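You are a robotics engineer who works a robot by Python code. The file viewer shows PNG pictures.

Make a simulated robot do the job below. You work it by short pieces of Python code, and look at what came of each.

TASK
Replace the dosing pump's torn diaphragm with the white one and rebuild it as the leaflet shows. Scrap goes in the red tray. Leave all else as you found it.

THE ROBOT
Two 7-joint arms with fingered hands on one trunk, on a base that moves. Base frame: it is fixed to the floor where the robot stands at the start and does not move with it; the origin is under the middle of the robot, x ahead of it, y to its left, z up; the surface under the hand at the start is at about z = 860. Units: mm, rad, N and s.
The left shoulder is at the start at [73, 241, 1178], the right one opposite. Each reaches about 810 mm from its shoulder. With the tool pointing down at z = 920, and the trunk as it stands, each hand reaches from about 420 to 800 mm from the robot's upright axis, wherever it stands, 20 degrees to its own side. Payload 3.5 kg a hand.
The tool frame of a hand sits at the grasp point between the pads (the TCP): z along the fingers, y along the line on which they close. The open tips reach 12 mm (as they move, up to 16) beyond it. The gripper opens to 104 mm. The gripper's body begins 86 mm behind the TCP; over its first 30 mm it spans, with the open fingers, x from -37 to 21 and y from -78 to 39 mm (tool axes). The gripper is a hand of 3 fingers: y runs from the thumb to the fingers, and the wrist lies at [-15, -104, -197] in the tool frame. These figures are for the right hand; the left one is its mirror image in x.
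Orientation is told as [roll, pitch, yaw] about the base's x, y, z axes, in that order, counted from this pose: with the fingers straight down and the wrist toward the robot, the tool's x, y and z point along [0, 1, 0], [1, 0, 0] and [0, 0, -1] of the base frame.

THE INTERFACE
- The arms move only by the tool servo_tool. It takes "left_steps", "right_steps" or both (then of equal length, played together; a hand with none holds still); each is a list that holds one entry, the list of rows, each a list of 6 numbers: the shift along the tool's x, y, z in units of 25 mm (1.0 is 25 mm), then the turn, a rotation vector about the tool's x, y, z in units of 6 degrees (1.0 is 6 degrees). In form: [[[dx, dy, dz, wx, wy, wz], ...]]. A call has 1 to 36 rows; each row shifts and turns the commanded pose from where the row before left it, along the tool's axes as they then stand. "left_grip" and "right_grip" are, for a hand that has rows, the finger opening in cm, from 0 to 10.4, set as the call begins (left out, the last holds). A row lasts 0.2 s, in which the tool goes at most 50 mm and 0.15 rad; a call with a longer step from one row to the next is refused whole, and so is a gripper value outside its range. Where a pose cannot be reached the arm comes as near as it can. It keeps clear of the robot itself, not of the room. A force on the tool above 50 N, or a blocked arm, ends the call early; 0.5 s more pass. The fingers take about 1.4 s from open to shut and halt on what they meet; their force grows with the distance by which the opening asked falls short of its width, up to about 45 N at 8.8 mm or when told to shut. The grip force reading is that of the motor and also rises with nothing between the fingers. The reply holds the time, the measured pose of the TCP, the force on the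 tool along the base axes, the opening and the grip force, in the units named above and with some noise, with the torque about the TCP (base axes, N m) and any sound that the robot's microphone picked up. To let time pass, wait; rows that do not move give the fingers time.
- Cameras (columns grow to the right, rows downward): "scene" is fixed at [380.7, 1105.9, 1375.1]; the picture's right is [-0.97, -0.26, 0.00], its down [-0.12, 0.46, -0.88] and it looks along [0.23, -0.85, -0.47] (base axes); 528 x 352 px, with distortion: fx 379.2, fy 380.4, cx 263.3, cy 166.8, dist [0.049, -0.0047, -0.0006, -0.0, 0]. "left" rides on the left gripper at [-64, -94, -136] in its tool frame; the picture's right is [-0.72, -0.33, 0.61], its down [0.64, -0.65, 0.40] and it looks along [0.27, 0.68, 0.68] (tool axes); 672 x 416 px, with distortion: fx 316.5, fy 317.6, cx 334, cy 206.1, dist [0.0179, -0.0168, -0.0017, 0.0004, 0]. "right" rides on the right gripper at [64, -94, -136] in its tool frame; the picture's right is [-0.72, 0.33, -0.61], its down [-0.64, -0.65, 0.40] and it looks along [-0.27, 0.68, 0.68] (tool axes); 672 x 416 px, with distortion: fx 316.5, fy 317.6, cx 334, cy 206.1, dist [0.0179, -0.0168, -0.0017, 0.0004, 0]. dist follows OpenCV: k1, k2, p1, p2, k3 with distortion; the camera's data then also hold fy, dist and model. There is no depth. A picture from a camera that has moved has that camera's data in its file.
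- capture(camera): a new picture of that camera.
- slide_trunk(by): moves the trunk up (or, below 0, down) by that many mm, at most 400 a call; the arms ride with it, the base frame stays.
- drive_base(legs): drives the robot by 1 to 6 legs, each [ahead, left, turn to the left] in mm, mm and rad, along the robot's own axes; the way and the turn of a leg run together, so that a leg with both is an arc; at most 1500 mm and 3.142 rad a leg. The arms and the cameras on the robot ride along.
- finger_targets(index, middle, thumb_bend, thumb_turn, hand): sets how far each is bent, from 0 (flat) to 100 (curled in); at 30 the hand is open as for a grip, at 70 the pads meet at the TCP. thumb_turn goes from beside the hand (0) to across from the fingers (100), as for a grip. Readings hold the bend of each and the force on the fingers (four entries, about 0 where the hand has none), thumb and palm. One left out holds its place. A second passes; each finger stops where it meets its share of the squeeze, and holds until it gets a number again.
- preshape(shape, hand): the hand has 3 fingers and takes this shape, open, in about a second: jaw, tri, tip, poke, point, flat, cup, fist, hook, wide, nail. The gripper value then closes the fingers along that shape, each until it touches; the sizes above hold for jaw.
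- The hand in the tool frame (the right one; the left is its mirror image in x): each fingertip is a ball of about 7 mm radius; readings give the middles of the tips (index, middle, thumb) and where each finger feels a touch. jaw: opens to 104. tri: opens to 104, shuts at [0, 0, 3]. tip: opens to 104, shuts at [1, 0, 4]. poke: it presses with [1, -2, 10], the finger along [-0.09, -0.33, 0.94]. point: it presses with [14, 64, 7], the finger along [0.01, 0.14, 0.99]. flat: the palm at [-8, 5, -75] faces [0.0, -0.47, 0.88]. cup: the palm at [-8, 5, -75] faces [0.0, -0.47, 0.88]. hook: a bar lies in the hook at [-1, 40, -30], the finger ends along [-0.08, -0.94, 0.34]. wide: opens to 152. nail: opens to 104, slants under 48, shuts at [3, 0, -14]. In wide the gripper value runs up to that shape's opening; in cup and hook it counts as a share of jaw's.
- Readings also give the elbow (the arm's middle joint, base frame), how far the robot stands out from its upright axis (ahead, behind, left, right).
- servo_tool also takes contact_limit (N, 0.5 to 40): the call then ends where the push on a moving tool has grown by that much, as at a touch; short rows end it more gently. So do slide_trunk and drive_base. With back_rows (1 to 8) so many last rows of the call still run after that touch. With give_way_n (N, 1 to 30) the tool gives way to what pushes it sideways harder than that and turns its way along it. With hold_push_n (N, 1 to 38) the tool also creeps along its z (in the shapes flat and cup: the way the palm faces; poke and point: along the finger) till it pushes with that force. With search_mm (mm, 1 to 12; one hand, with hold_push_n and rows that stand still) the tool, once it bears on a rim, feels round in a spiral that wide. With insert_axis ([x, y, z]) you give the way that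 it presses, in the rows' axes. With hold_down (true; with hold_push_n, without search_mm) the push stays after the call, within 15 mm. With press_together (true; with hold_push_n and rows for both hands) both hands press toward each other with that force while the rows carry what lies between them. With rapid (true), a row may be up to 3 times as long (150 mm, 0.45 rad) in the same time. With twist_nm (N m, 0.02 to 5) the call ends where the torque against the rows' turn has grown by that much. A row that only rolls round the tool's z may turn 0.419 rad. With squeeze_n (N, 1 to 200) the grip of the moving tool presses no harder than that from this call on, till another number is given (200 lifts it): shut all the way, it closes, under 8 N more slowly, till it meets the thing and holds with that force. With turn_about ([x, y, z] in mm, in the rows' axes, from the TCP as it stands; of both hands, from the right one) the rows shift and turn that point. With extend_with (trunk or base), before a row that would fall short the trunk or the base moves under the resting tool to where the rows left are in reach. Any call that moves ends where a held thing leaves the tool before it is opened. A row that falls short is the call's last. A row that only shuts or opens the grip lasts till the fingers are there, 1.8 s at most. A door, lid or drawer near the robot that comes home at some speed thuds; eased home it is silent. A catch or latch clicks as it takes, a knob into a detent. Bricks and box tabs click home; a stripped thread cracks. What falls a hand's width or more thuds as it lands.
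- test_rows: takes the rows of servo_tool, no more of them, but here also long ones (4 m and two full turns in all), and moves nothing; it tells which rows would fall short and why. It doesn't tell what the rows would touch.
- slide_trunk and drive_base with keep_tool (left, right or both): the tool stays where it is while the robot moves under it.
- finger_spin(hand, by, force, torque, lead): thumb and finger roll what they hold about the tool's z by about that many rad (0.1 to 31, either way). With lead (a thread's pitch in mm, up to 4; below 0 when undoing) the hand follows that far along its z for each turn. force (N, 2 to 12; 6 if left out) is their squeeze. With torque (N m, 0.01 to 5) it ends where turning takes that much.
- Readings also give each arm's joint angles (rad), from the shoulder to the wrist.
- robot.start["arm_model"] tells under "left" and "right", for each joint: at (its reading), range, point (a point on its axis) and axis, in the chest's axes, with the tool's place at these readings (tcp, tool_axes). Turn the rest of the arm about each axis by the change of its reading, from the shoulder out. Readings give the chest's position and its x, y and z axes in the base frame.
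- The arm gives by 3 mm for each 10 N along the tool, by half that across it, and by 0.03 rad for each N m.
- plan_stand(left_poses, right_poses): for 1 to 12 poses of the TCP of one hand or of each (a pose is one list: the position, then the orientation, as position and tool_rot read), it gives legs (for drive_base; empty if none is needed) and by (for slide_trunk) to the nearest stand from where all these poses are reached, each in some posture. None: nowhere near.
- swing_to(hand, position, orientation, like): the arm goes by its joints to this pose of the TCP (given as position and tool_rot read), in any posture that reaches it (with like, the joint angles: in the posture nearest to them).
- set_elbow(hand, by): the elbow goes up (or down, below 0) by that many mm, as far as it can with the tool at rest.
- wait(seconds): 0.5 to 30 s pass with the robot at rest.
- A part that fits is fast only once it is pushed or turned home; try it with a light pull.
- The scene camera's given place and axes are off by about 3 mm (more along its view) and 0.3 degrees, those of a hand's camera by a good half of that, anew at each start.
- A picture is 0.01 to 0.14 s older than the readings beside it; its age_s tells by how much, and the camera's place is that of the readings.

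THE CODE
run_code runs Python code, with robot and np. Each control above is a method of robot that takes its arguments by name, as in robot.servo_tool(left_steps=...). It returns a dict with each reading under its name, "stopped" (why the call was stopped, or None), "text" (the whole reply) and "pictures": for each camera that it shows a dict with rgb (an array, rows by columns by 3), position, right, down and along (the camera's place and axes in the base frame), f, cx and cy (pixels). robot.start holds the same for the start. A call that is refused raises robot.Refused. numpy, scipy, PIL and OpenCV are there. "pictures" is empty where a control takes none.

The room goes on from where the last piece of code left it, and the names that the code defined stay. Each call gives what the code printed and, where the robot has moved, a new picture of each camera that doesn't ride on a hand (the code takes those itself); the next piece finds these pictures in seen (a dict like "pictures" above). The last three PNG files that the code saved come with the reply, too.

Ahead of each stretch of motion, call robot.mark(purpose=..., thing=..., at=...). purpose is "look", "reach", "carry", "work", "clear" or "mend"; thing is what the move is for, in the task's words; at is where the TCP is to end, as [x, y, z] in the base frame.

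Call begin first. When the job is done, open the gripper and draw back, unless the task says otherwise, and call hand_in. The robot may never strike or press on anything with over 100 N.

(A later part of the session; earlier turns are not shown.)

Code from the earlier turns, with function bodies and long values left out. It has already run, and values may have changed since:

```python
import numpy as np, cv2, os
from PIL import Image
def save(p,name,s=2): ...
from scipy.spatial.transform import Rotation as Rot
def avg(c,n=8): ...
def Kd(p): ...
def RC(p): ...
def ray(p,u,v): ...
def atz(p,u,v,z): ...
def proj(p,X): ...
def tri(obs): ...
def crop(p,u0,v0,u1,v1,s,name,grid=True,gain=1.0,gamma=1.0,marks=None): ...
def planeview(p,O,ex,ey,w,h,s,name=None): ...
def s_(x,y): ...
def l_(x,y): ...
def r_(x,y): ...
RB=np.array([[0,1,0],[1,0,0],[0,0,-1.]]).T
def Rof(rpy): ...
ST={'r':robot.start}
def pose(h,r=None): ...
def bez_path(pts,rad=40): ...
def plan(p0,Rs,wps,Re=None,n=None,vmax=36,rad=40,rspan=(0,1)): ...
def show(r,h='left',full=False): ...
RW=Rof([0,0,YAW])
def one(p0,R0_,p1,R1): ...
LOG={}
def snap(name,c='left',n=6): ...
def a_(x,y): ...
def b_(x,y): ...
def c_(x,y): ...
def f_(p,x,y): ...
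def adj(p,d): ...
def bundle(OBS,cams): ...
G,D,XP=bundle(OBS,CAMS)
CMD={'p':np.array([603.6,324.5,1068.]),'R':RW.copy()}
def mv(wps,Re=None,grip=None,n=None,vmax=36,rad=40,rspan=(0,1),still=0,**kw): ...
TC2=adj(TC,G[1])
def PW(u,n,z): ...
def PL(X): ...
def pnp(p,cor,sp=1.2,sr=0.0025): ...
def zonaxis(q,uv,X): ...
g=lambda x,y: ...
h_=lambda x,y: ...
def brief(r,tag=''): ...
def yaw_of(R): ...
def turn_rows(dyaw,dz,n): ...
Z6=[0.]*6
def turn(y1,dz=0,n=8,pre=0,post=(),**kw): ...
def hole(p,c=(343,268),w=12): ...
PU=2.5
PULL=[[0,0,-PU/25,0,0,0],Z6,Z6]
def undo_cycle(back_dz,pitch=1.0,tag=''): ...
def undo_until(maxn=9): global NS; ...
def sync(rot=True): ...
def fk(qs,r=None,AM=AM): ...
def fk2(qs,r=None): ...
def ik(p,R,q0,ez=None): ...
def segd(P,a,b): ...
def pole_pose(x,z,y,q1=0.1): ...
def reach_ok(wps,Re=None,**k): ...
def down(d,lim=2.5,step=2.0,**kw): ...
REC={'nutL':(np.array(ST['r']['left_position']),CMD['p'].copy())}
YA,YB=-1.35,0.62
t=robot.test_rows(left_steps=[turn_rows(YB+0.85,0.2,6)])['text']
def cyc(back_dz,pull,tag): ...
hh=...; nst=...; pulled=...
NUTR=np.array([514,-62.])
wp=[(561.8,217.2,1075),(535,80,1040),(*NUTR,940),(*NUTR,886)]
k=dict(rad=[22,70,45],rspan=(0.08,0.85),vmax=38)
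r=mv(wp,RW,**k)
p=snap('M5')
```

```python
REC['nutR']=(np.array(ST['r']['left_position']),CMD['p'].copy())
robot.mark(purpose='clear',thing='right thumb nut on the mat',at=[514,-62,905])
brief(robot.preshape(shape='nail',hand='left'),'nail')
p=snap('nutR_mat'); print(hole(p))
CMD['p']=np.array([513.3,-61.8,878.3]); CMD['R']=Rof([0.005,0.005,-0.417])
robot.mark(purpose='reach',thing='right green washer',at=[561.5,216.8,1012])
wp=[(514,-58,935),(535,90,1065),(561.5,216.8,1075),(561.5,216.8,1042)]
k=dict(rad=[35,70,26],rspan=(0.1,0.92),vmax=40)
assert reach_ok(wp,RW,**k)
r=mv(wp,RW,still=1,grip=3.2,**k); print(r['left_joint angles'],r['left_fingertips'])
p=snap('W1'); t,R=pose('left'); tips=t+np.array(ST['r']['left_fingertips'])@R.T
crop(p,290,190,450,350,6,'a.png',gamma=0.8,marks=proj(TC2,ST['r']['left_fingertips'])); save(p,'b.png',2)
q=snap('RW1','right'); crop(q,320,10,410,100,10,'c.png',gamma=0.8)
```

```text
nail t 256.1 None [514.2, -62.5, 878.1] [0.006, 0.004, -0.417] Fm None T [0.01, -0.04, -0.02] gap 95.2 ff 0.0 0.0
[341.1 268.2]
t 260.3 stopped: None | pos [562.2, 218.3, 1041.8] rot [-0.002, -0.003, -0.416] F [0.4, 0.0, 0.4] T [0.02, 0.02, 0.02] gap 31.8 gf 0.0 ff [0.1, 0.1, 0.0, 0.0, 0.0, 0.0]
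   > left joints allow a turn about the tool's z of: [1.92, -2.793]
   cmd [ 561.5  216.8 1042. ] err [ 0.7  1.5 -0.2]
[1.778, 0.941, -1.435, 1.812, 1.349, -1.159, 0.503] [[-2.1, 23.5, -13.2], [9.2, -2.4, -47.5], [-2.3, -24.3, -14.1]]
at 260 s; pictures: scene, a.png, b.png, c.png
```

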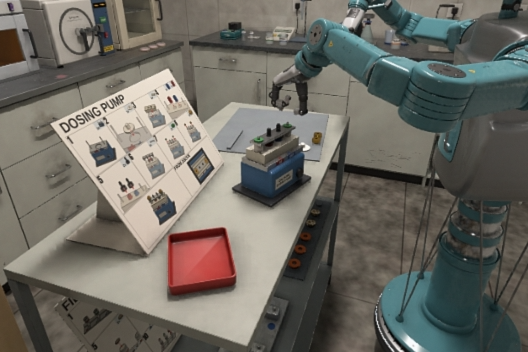

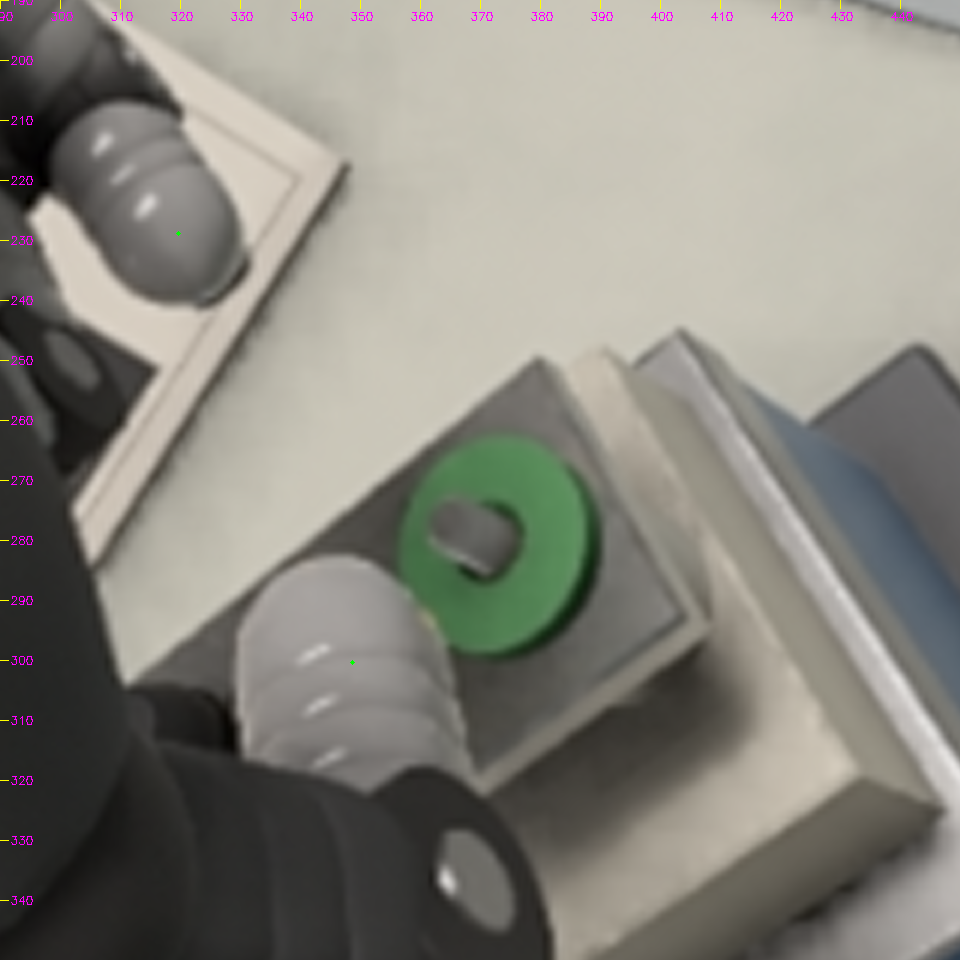

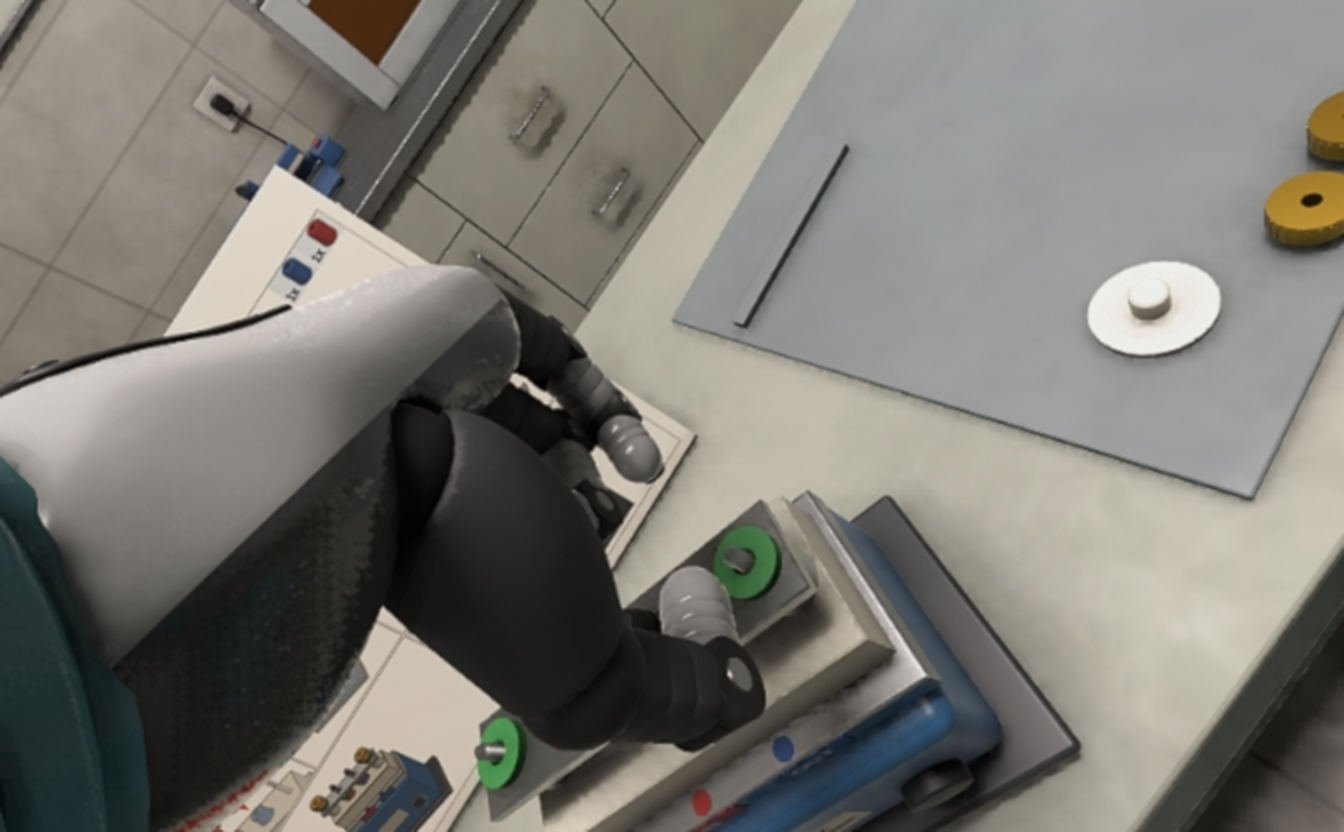

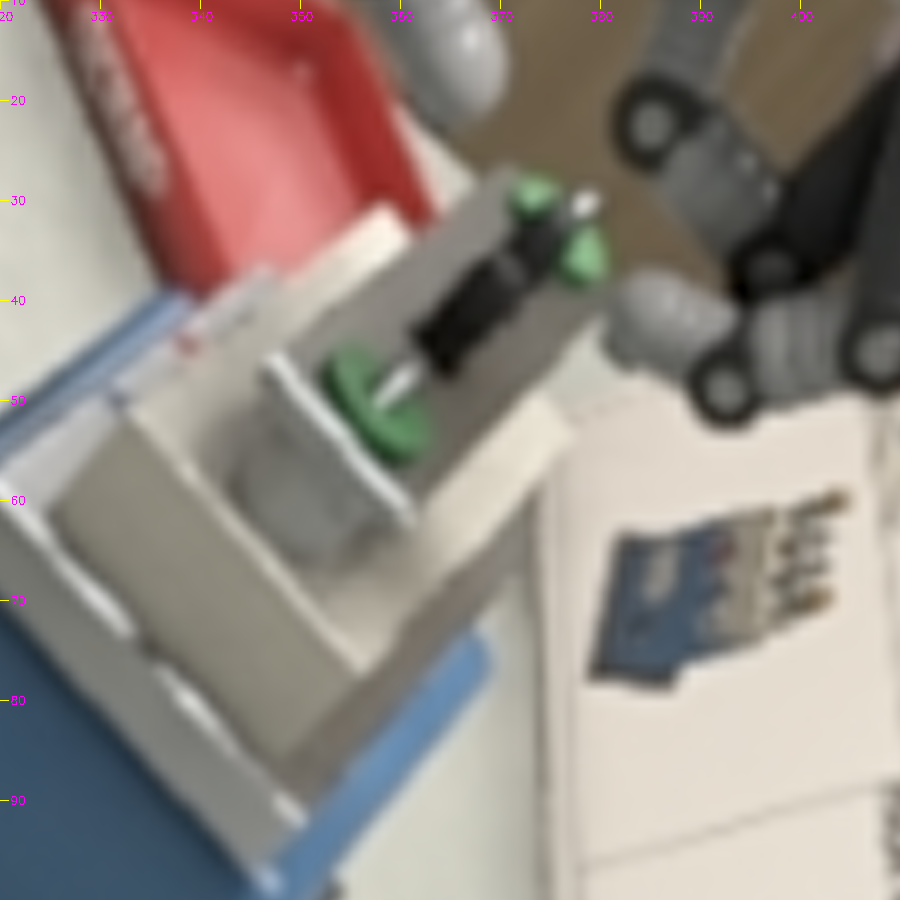

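```python
W1=LOG['W1']
def toolview(p,z,half=40,s=10,name='a.png',T=None,c=(0,0),gamma=0.8,circ=(),hx=None,cross=None):
    # top view of tool plane z: picture up = tool +y, picture left = tool +x
    T=dict(T or TC2); T['f32']=p['f32']; hx=hx or half
    im=planeview(T,[c[0]+hx,c[1]+half,z],[-1,0,0],[0,-1,0],2*hx,2*half,s)
    im=(255*(im/255.)**gamma).astype(np.uint8).copy()
    X=lambda x:(c[0]+hx-x)*s; Y=lambda y:(c[1]+half-y)*s
    for x in range(int(np.ceil((c[0]-hx)/10))*10,int(c[0]+hx)+1,10): cv2.line(im,(int(X(x)),0),(int(X(x)),8),(255,255,0),1); cv2.putText(im,str(x),(int(X(x))-8,20),0,.4,(255,0,255),1)
    for y in range(int(np.ceil((c[1]-half)/10))*10,int(c[1]+half)+1,10): cv2.line(im,(0,int(Y(y))),(8,int(Y(y))),(255,255,0),1); cv2.putText(im,str(y),(10,int(Y(y))+4),0,.4,(255,0,255),1)
    for (x,y,r_) in circ: cv2.circle(im,(int(X(x)*16),int(Y(y)*16)),int(r_*s*16),(255,0,0),1,cv2.LINE_AA,4); cv2.circle(im,(int(X(x)),int(Y(y))),1,(255,0,0),-1)
    Image.fromarray(im).save(name)
g=lambda x,y:np.array([290+x/6,190+y/6])
q=pnp(W1,[(PW(-70.7,16.5,1009.8),g(540,355)),(PW(-70.7,-16.5,1009.8),g(693,621)),(PW(-70.7,28.6,984.8),g(603,346)),(PW(-70.7,-28.7,984.8),g(862,773)),(PW(-74.3,39.4,960),g(680,329)),(PW(-19,-34.5,960.5),np.array([783,749])/2-.25),(PW(18.8,-34.7,960.7),np.array([702,802])/2-.25)])
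def truetool(q):
    R=RC(q).T@RC(TC2); return q['position']-R@TC2['position'],R
t,R=truetool(q); print(t,Rot.from_matrix(R@RB.T).as_euler('xyz'))
print('stud top',zonaxis(q,g(450,520),XP['nutR']),'washer top',zonaxis(q,g(494,544),XP['nutR']))
w=atz(TC2,*g(494,544),t[2]-1013); print(w)
toolview(W1,t[2]-1013,25,14,circ=[(w[0],w[1],12)])
```

```text
pnp [-0.7911  0.5976  1.1104  0.0022 -0.0006  0.0011] [ 0.1  0.4 -0.9 -0.9  0.2  0.3  0.   0.2  0.1  0.2  0.4 -0.1  0.2  0.2]
[ 560.6884  217.9516 1042.0987] [-0.0034 -0.0013 -0.4177]
stud top (np.float64(1022.1008720548004), np.float64(0.14803936293950726)) washer top (np.float64(1013.6508720548005), np.float64(0.35074015493824734))
[-0.1328  1.4494 29.0987]
at 260 s; pictures: a.png
```

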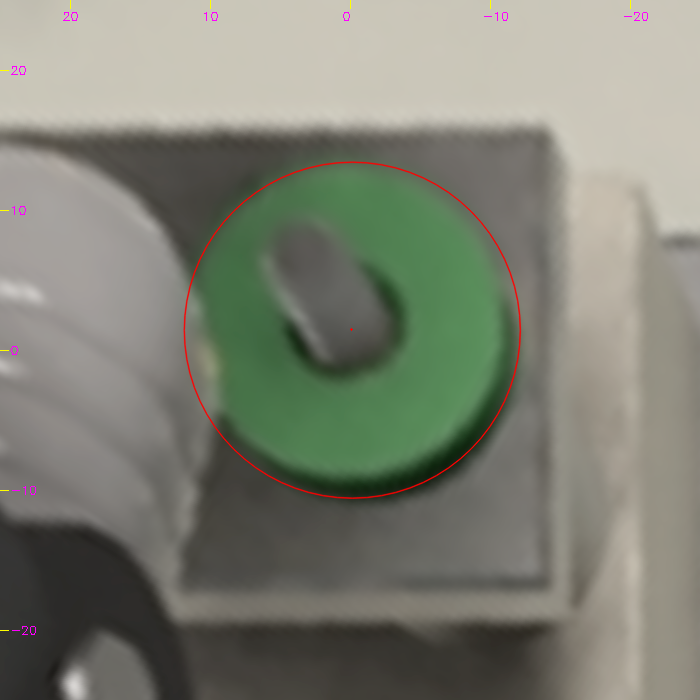

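```python
robot.mark(purpose='reach',thing='right green washer',at=[564.1,218,1004])
mv([(564.1,218.0,1030),(564.1,218.0,1011)],n=4,rad=8,grip=2.85)
r=down(12,lim=2.0,step=1.5); print(r['left_fingertips'])
p=snap('W2'); crop(p,280,200,400,340,7,'a.png',gamma=0.8)
q=snap('RW2','right'); crop(q,320,10,410,100,10,'c.png',gamma=0.8)
```

```text
t 261.5 stopped: None | pos [562.8, 218.2, 1011.7] rot [-0.002, -0.003, -0.416] F [-0.2, -0.5, -1.0] T [-0.02, -0.01, 0.01] gap 27.7 gf 0.1 ff [0.0, 0.1, 0.1, 0.1, 0.0, 0.0]
   > left joints allow a turn about the tool's z of: [1.92, -2.967]
   cmd [ 564.1  218.  1011. ] err [-1.3  0.2  0.7]
t 263.7 stopped: stopped in row 8 (left hand): the force on the tool changed by as much as was asked; the commanded pose now lies on the row's line, as far along as the tool got | pos [563.6, 219.4, 1002.1] rot [-0.002, -0.003, -0.416] F [-0.3, 1.1, 0.2] T [0.0, 0.0, -0.04] gap 29.0 gf 0.0 ff [0.1, 0.1, 0.0, 0.1, 0.1, 0.1]
   > left joints allow a turn about the tool's z of: [1.92, -2.967]
   > stopped in row 8 (left hand): the force on the tool changed by as much as was asked; the commanded pose now lies on the row's line, as far along as the tool got
[[-0.8, 21.8, -13.0], [9.2, -2.4, -47.5], [-1.8, -23.3, -15.3]]
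at 264 s; pictures: scene, a.png, c.png
```

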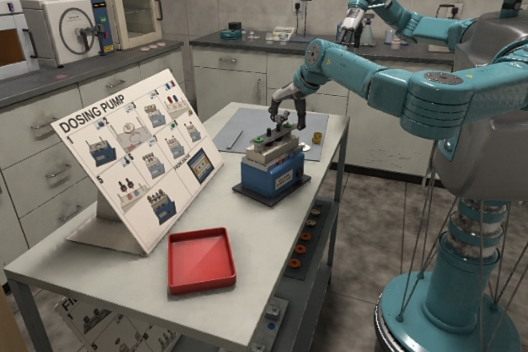

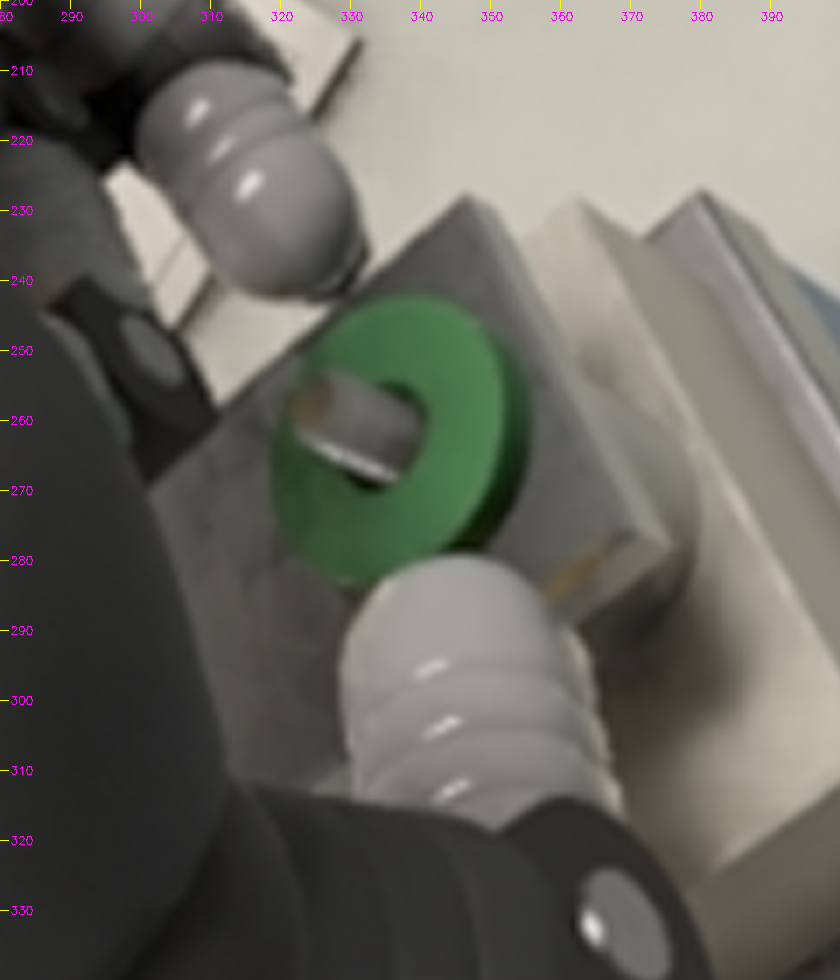

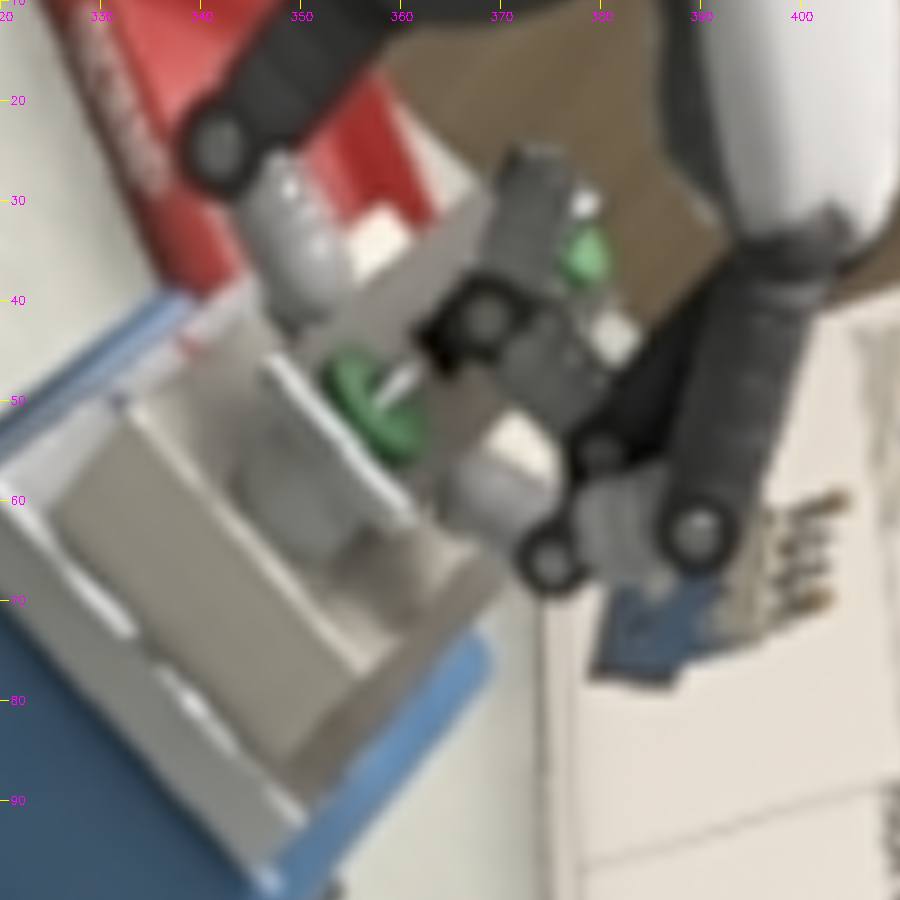

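```python
robot.mark(purpose='work',thing='right green washer: pinch and lift off the stud',at=[564.1,218,1030])
r=show(robot.servo_tool(left_steps=[[Z6]*3],left_grip=0,squeeze_n=5,hold_push_n=2)); print(r['left_fingertips'])
p=snap('W3'); crop(p,280,200,400,340,7,'a.png',gamma=0.8)
q=snap('RW3','right'); crop(q,320,10,410,100,10,'c.png',gamma=0.8)
```

```text
t 265.8 stopped: stopped in row 3 (left hand): the held thing left the tool; the commanded pose is now the measured one | pos [563.5, 219.3, 1001.8] rot [-0.003, -0.003, -0.416] F [-1.6, 1.4, 0.8] T [-0.02, 0.0, 0.02] gap 22.7 gf 5.1 ff [0.2, 0.1, 0.0, 0.1, 2.2, 0.0]
   > left_mean force: [0.45, -0.17, 2.03]
   > left_touch: [-, -, [-2.3, -10.3, -12.2]]
   > right_mean force: [-0.09, 0.32, 0.14]
   > left joints allow a turn about the tool's z of: [1.92, -2.967]
   > stopped in row 3 (left hand): the held thing left the tool; the commanded pose is now the measured one
[[-3.8, 17.6, -14.9], [9.1, -3.2, -56.4], [-2.8, -15.7, -16.7]]
at 266 s; pictures: scene, a.png, c.png
```

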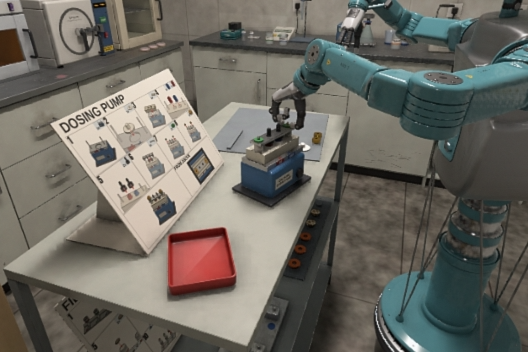

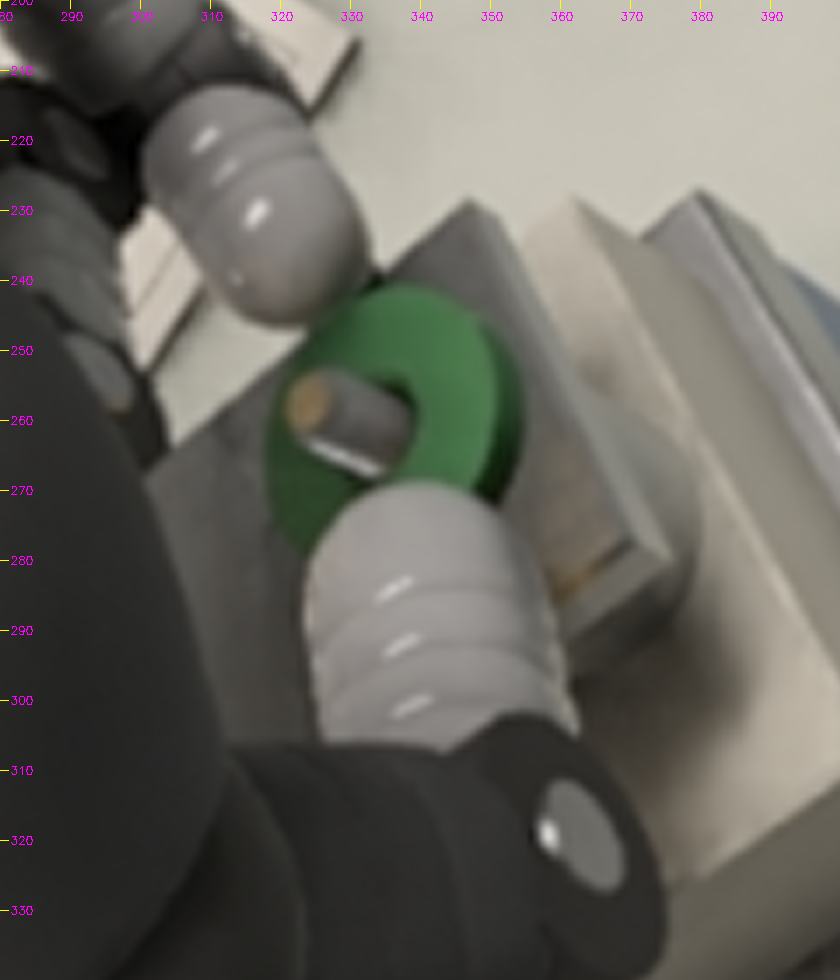

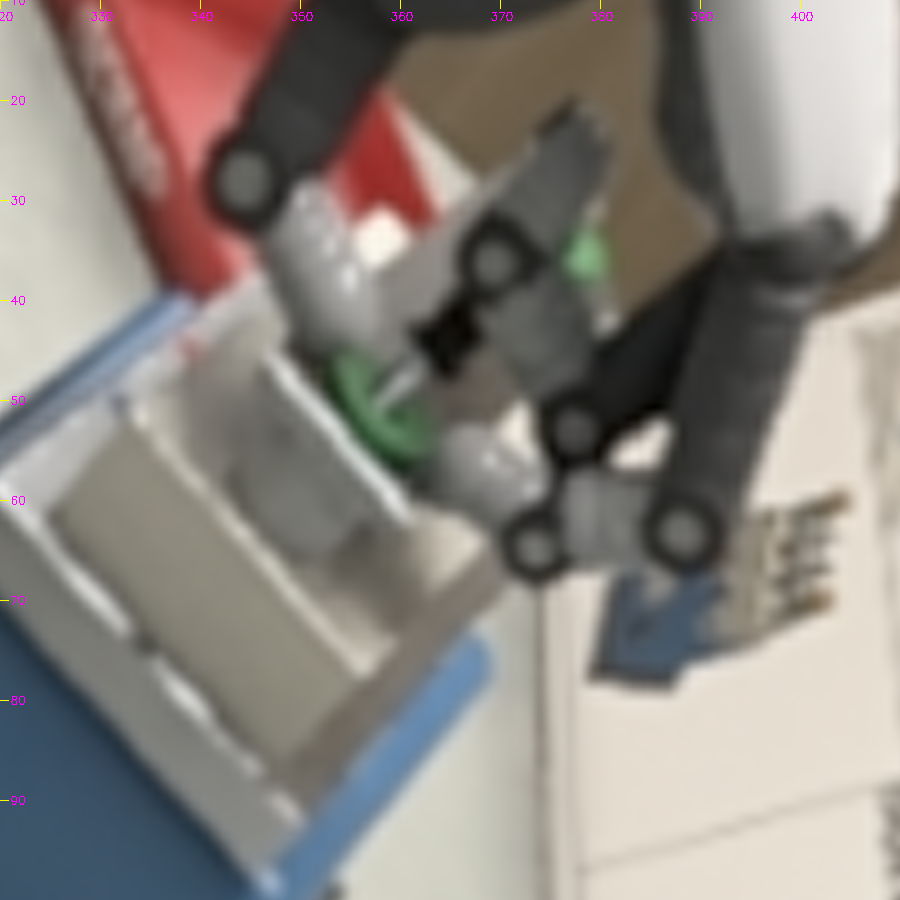

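```python
r=show(robot.servo_tool(left_steps=[[Z6]*3],left_grip=0,squeeze_n=5)); print(r['left_fingertips'])
p=snap('W4'); crop(p,280,200,400,340,7,'a.png',gamma=0.8)
```

```text
t 266.5 stopped: None | pos [562.5, 218.1, 1003.0] rot [-0.003, -0.005, -0.416] F [-1.2, 0.7, 2.5] T [-0.04, 0.02, 0.01] gap 19.1 gf 4.9 ff [2.3, 0.0, 0.0, 0.0, 4.2, 0.1]
   > left_mean force: [-2.03, 1.12, 1.39]
   > left_touch: [[-2.2, 11.8, -11.2], -, [-1.9, -10.0, -10.0]]
   > right_mean force: [0.18, 0.08, -0.22]
   > left joints allow a turn about the tool's z of: [1.92, -2.967]
[[-1.9, 16.6, -14.5], [9.7, -2.0, -57.1], [-1.0, -16.8, -14.7]]
at 267 s; pictures: scene, a.png
```

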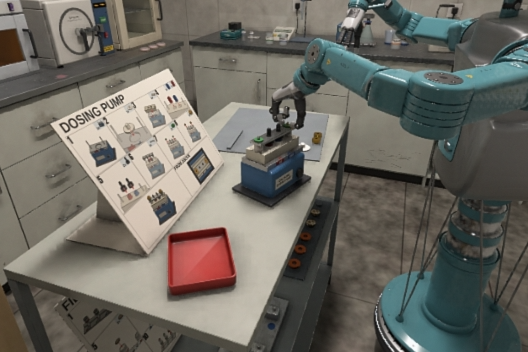

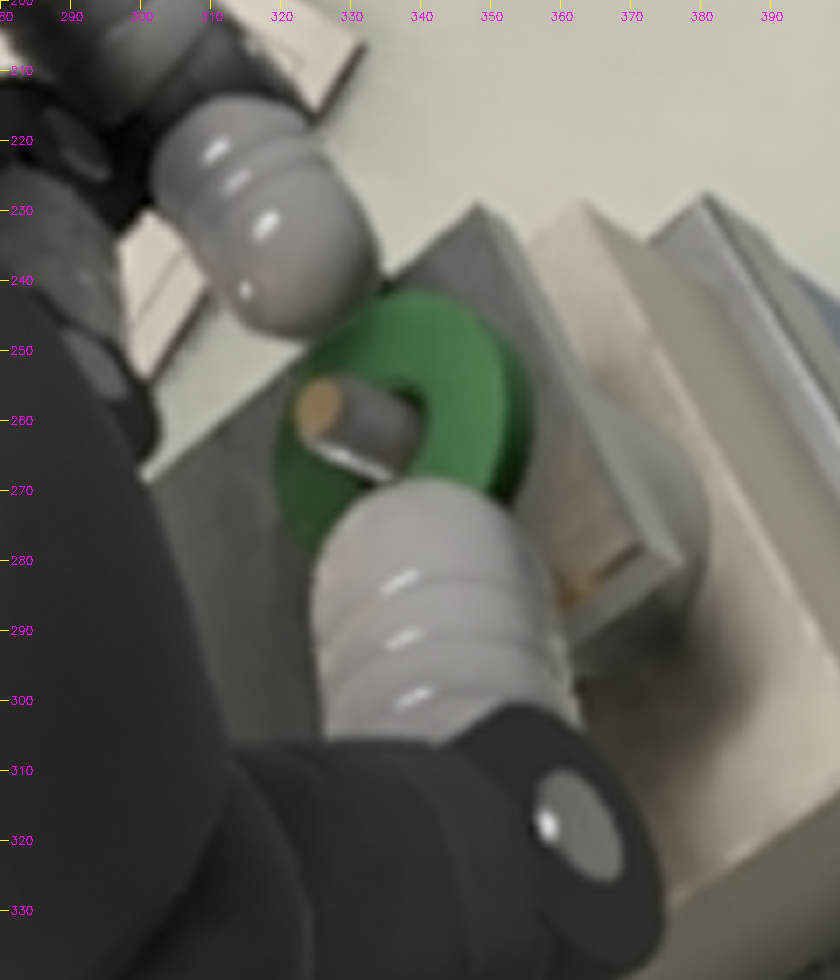

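```python
CMD['p']=np.array([563.0,218.6,1002.5]); CMD['R']=Rof([-0.003,-0.004,-0.416])
r=mv([(562.6,218.8,1006),(562.6,218.8,1034)],RW,n=5,rad=2,still=1); print(r['left_fingertips'])
p=snap('W5'); crop(p,280,200,400,340,7,'a.png',gamma=0.8)
q=snap('RW5','right'); crop(q,320,0,410,90,10,'c.png',gamma=0.8)
```

```text
t 267.9 stopped: None | pos [563.4, 220.0, 1034.6] rot [-0.003, -0.003, -0.416] F [0.3, -0.4, -0.4] T [0.03, -0.03, -0.03] gap 18.5 gf 5.1 ff [3.5, 0.0, 0.0, 0.1, 3.4, 0.0]
   > left_touch: [[-1.9, 11.9, -7.7], -, [-2.4, -9.9, -8.1]]
   > left joints allow a turn about the tool's z of: [1.92, -2.793]
   cmd [ 562.6  218.8 1034. ] err [0.8 1.2 0.6]
[[-1.9, 16.6, -14.5], [9.7, -2.0, -57.1], [-1.4, -15.0, -15.4]]
at 268 s; pictures: scene, a.png, c.png
```

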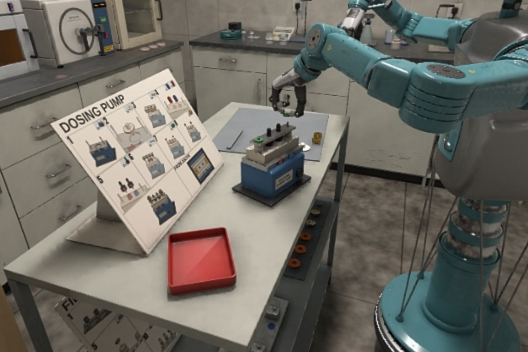

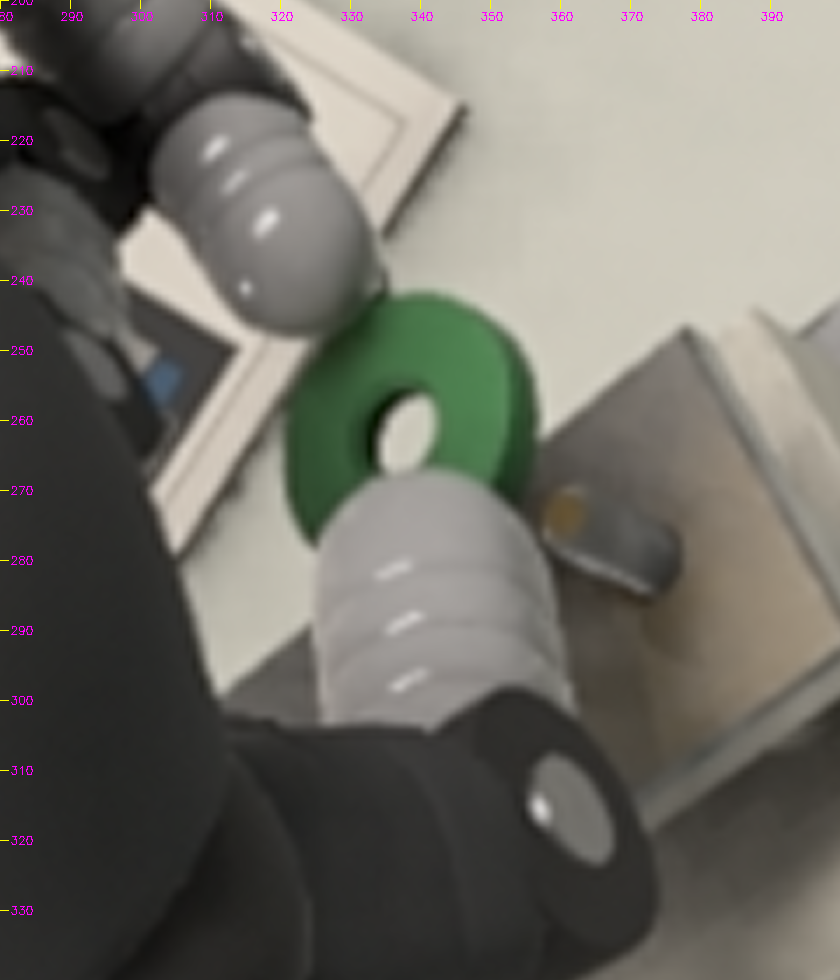

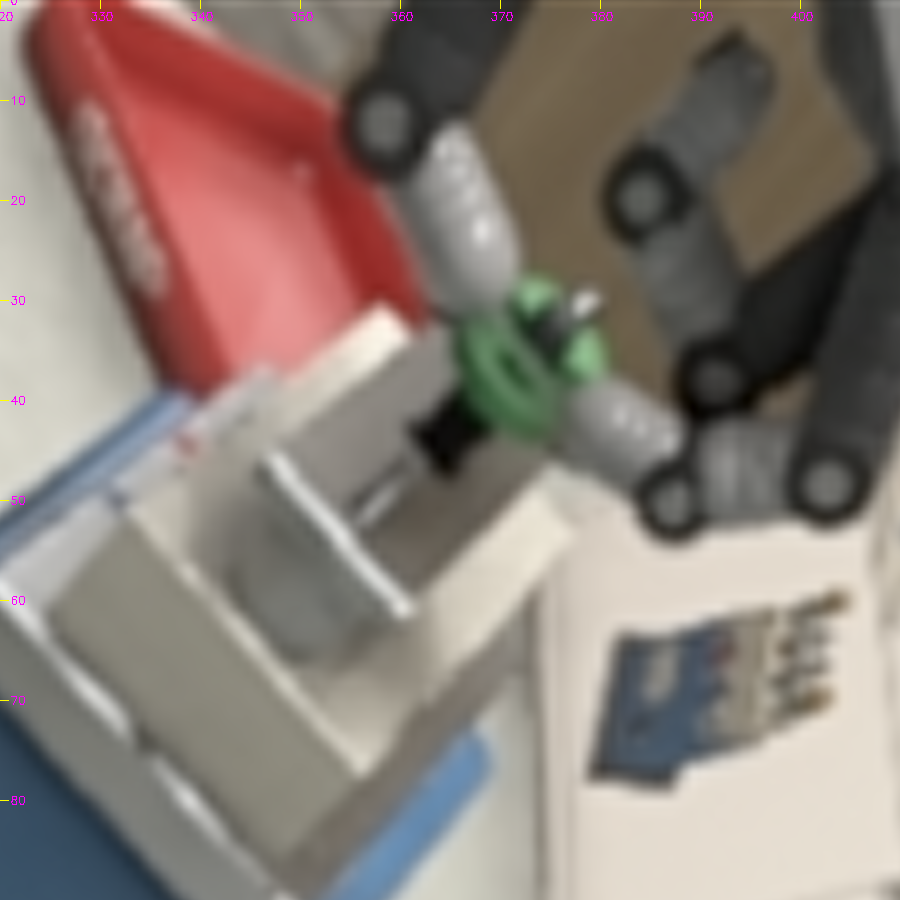

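```python
WR=np.array([517,80.])
robot.mark(purpose='carry',thing='right green washer to the mat',at=[*WR,856])
wp=[(535,135,1035),(*WR,950),(*WR,865)]
k=dict(rad=[55,45],vmax=34)
assert reach_ok(wp,RW,**k)
r=mv(wp,RW,**k); print(r['left_joint angles'],r['left_elbow'])
down(14,lim=2.0,step=1.5)
p=snap('W6'); crop(p,280,200,400,340,7,'a.png',gamma=0.8)
```

```text
t 270.7 stopped: None | pos [516.6, 80.2, 864.8] rot [-0.003, -0.001, -0.415] F [0.3, -0.8, 0.6] T [0.0, -0.01, 0.03] gap 18.5 gf 5.2 ff [3.5, 0.0, 0.0, 0.0, 3.3, 0.0]
   > left_touch: [[-1.7, 13.5, -8.1], -, [-1.6, -9.0, -8.3]]
   > left joints allow a turn about the tool's z of: [2.443, -2.618]
   cmd [517.  80. 865.] err [-0.4  0.2 -0.2]
[1.482, 0.62, -1.662, 1.892, 0.742, -1.047, 1.084] [325.4, 392.8, 1112.8]
t 272.4 stopped: stopped in row 6 (left hand): the force on the tool changed by as much as was asked; the commanded pose now lies on the row's line, as far along as the tool got | pos [516.8, 80.5, 859.4] rot [-0.003, -0.002, -0.417] F [0.5, 0.1, 0.1] T [0.04, -0.01, -0.04] gap 19.0 gf 5.4 ff [3.4, 0.1, 0.0, 0.0, 3.5, 0.1]
   > left_touch: [[-1.9, 13.3, -9.2], -, [-2.3, -9.1, -8.2]]
   > left joints allow a turn about the tool's z of: [2.443, -2.618]
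   > stopped in row 6 (left hand): the force on the tool changed by as much as was asked; the commanded pose now lies on the row's line, as far along as the tool got
at 272 s; pictures: scene, a.png
```

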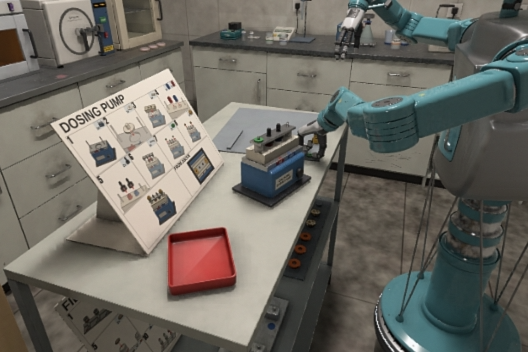

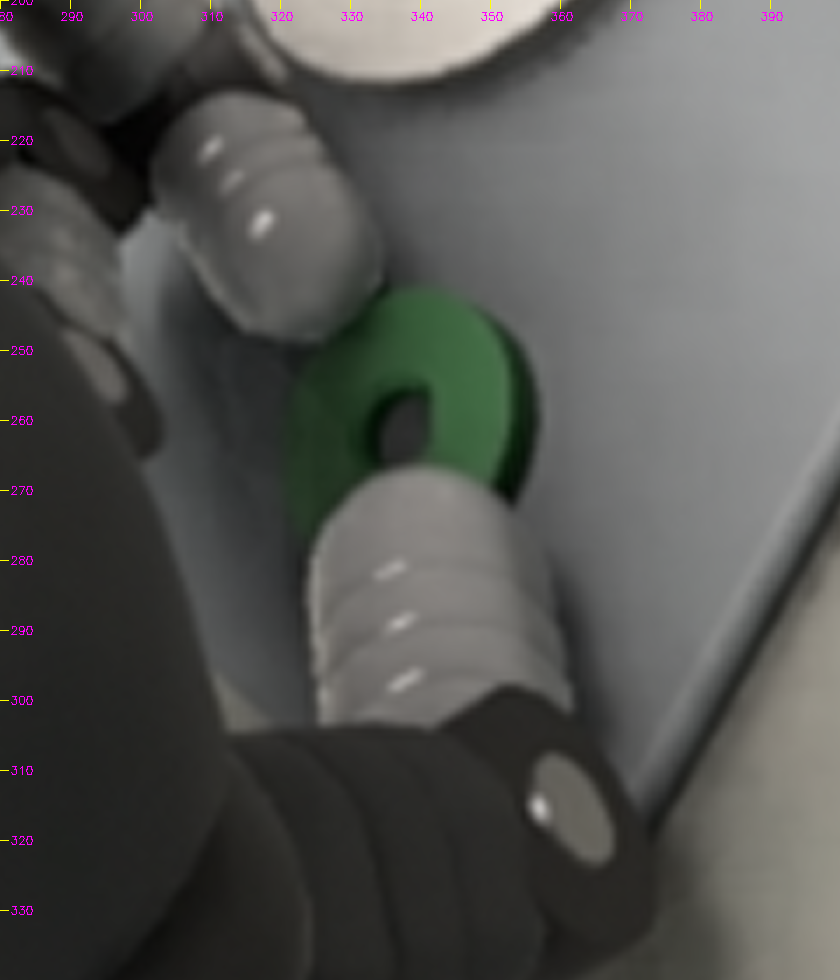

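```python
REC['WR']=(np.array(ST['r']['left_position']),CMD['p'].copy())
robot.mark(purpose='clear',thing='right green washer on the mat',at=[517,80,885])
brief(robot.servo_tool(left_steps=[[Z6]],left_grip=2.8),'open')
p=snap('WR_mat'); crop(p,280,200,400,340,5,'b.png',gamma=0.8)
CMD['p']=np.array([517,80,858.8])
robot.mark(purpose='reach',thing='left green washer',at=[609.4,324.8,1003])
wp=[(517,80,960),(545,170,1068),(609.4,324.8,1068),(609.4,324.8,1022)]
k=dict(rad=[60,60,36],vmax=40)
assert reach_ok(wp,RW,**k)
r=mv(wp,RW,still=1,**k); print(r['left_joint angles'],r['left_fingertips'])
p=snap('W7'); crop(p,280,200,420,340,7,'a.png',gamma=0.8)
toolview(p,r['left_position'][2]-1013.4,25,14,'c.png',circ=[(-2,0,11.3)])
```

```text
open t 273.6 None [516.9, 80.6, 859.4] [-0.001, -0.001, -0.413] Fm [-0.03, 0.27, 0.16] T [-0.02, -0.02, -0.02] gap 27.3 ff 0.1 0.0
t 277.3 stopped: None | pos [610.2, 324.8, 1022.0] rot [-0.002, -0.003, -0.415] F [0.1, -0.1, -0.7] T [0.01, 0.03, -0.01] gap 27.3 gf 0.1 ff [0.1, 0.0, 0.0, 0.1, 0.0, 0.1]
   > left joints allow a turn about the tool's z of: [1.047, -2.443]
   cmd [ 609.4  324.8 1022. ] err [0.8 0.  0. ]
[1.703, 0.998, -1.403, 1.464, 1.511, -1.075, 0.056] [[-2.5, 21.7, -13.4], [9.3, -3.5, -47.4], [-1.8, -20.9, -14.5]]
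at 277 s; pictures: scene, b.png, a.png, c.png
```

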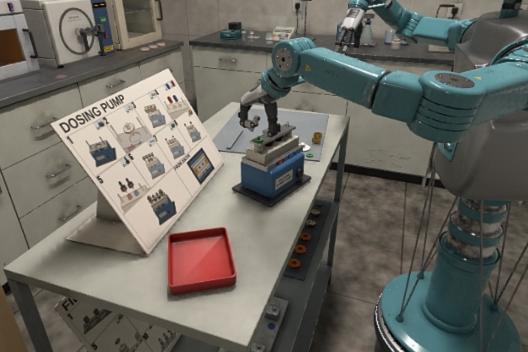

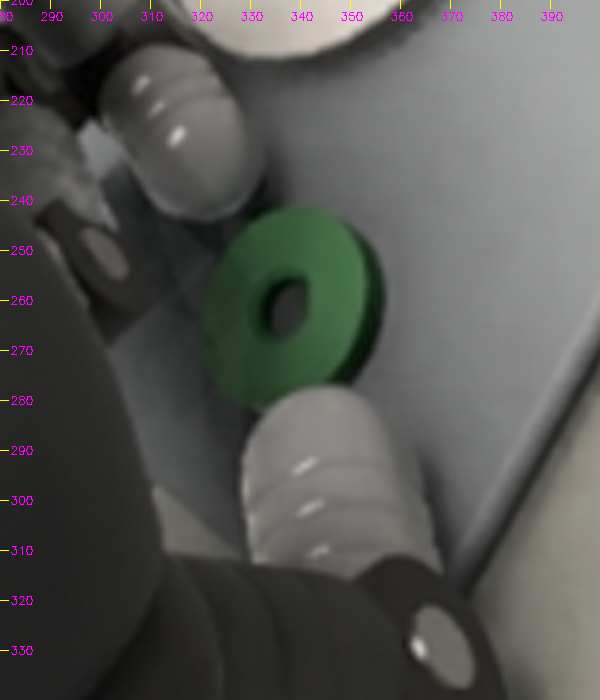

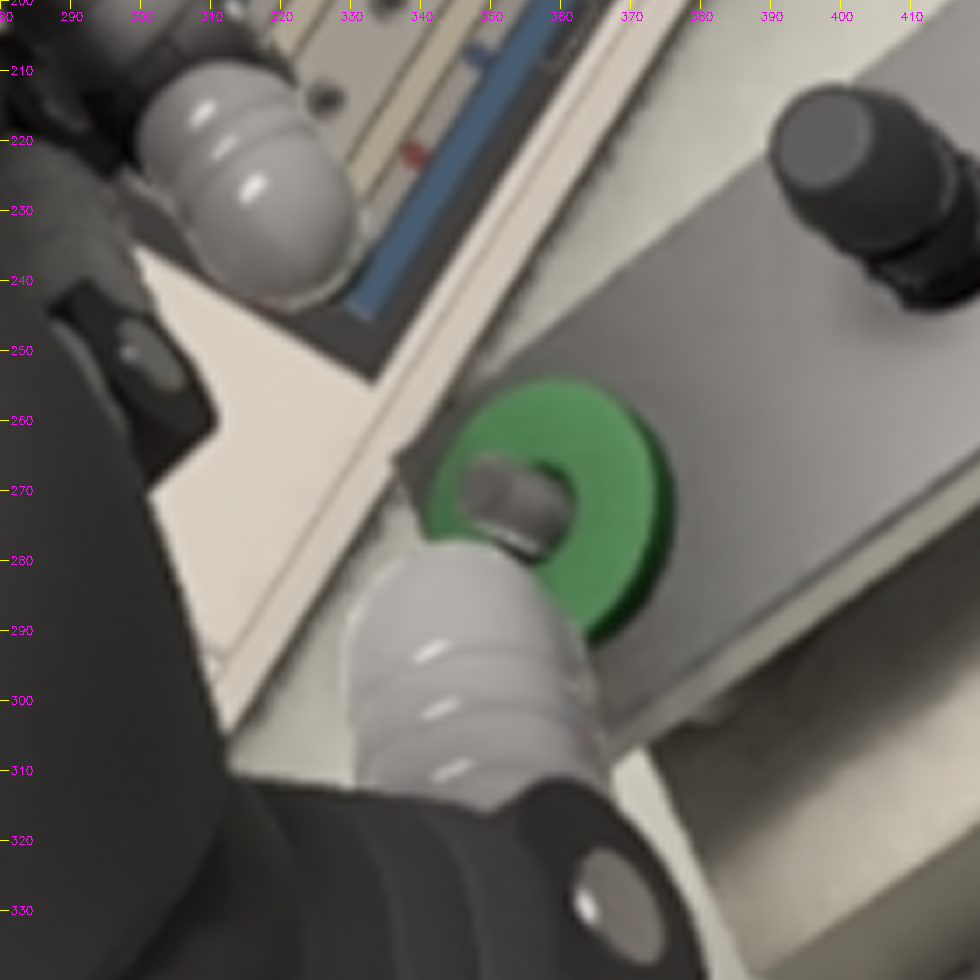

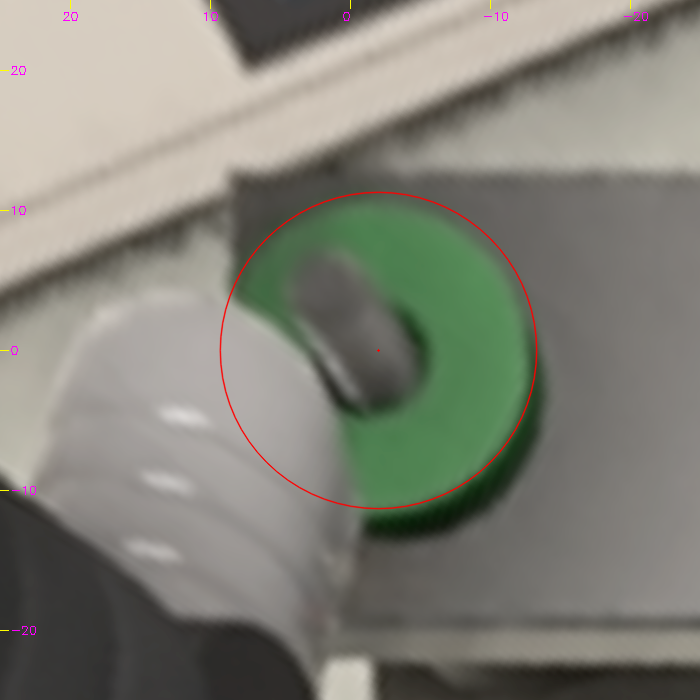

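```python
mv([(608.5,325.2,1008)],n=3)
r=down(9,lim=2.0,step=1.5); print(r['left_fingertips'])
p=snap('W8'); crop(p,280,200,400,340,6,'a.png',gamma=0.8)
robot.mark(purpose='work',thing='left green washer: pinch and lift off the stud',at=[608.5,325.2,1040])
r=show(robot.servo_tool(left_steps=[[Z6]*3],left_grip=0,squeeze_n=5,hold_push_n=2)); print(r['left_fingertips'])
p=snap('W9'); crop(p,280,200,400,340,6,'b.png',gamma=0.8)
```

```text
t 278.2 stopped: None | pos [609.2, 325.7, 1008.7] rot [-0.001, -0.002, -0.414] F [0.7, -1.0, 0.1] T [0.0, 0.0, -0.04] gap 27.3 gf 0.2 ff [0.0, 0.0, 0.0, 0.0, 0.0, 0.0]
   > left joints allow a turn about the tool's z of: [1.047, -2.443]
   cmd [ 608.5  325.2 1008. ] err [0.7 0.5 0.7]
t 280.1 stopped: stopped in row 6 (left hand): the force on the tool changed by as much as was asked; the commanded pose now lies on the row's line, as far along as the tool got | pos [609.4, 323.8, 1004.0] rot [-0.003, -0.004, -0.416] F [-1.1, -0.6, 1.5] T [-0.04, 0.0, 0.0] gap 28.1 gf 0.1 ff [1.7, 0.1, 0.0, 0.0, 0.0, 0.1]
   > left_touch: [[-6.1, 17.6, -6.9], -, -]
   > left joints allow a turn about the tool's z of: [1.047, -2.443]
   > stopped in row 6 (left hand): the force on the tool changed by as much as was asked; the commanded pose now lies on the row's line, as far along as the tool got
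[[-2.5, 21.7, -13.4], [9.3, -3.5, -47.4], [-1.6, -21.9, -15.4]]
t 281.8 stopped: None | pos [609.5, 324.0, 1004.3] rot [-0.002, -0.003, -0.413] F [0.3, 1.4, 4.3] T [0.02, 0.0, 0.03] gap 17.2 gf 5.4 ff [5.2, 0.0, 0.0, 0.0, 5.6, 0.0]
   > left_mean force: [-0.13, 0.15, 2.33]
   > left_touch: [[-1.6, 9.9, -9.0], -, [-2.2, -11.4, -8.7]]
   > right_mean force: [0.1, 0.01, -0.19]
   > left joints allow a turn about the tool's z of: [1.047, -2.443]
[[-3.2, 15.1, -14.1], [9.4, -3.2, -55.8], [-2.9, -17.1, -15.3]]
at 282 s; pictures: scene, a.png, b.png
```

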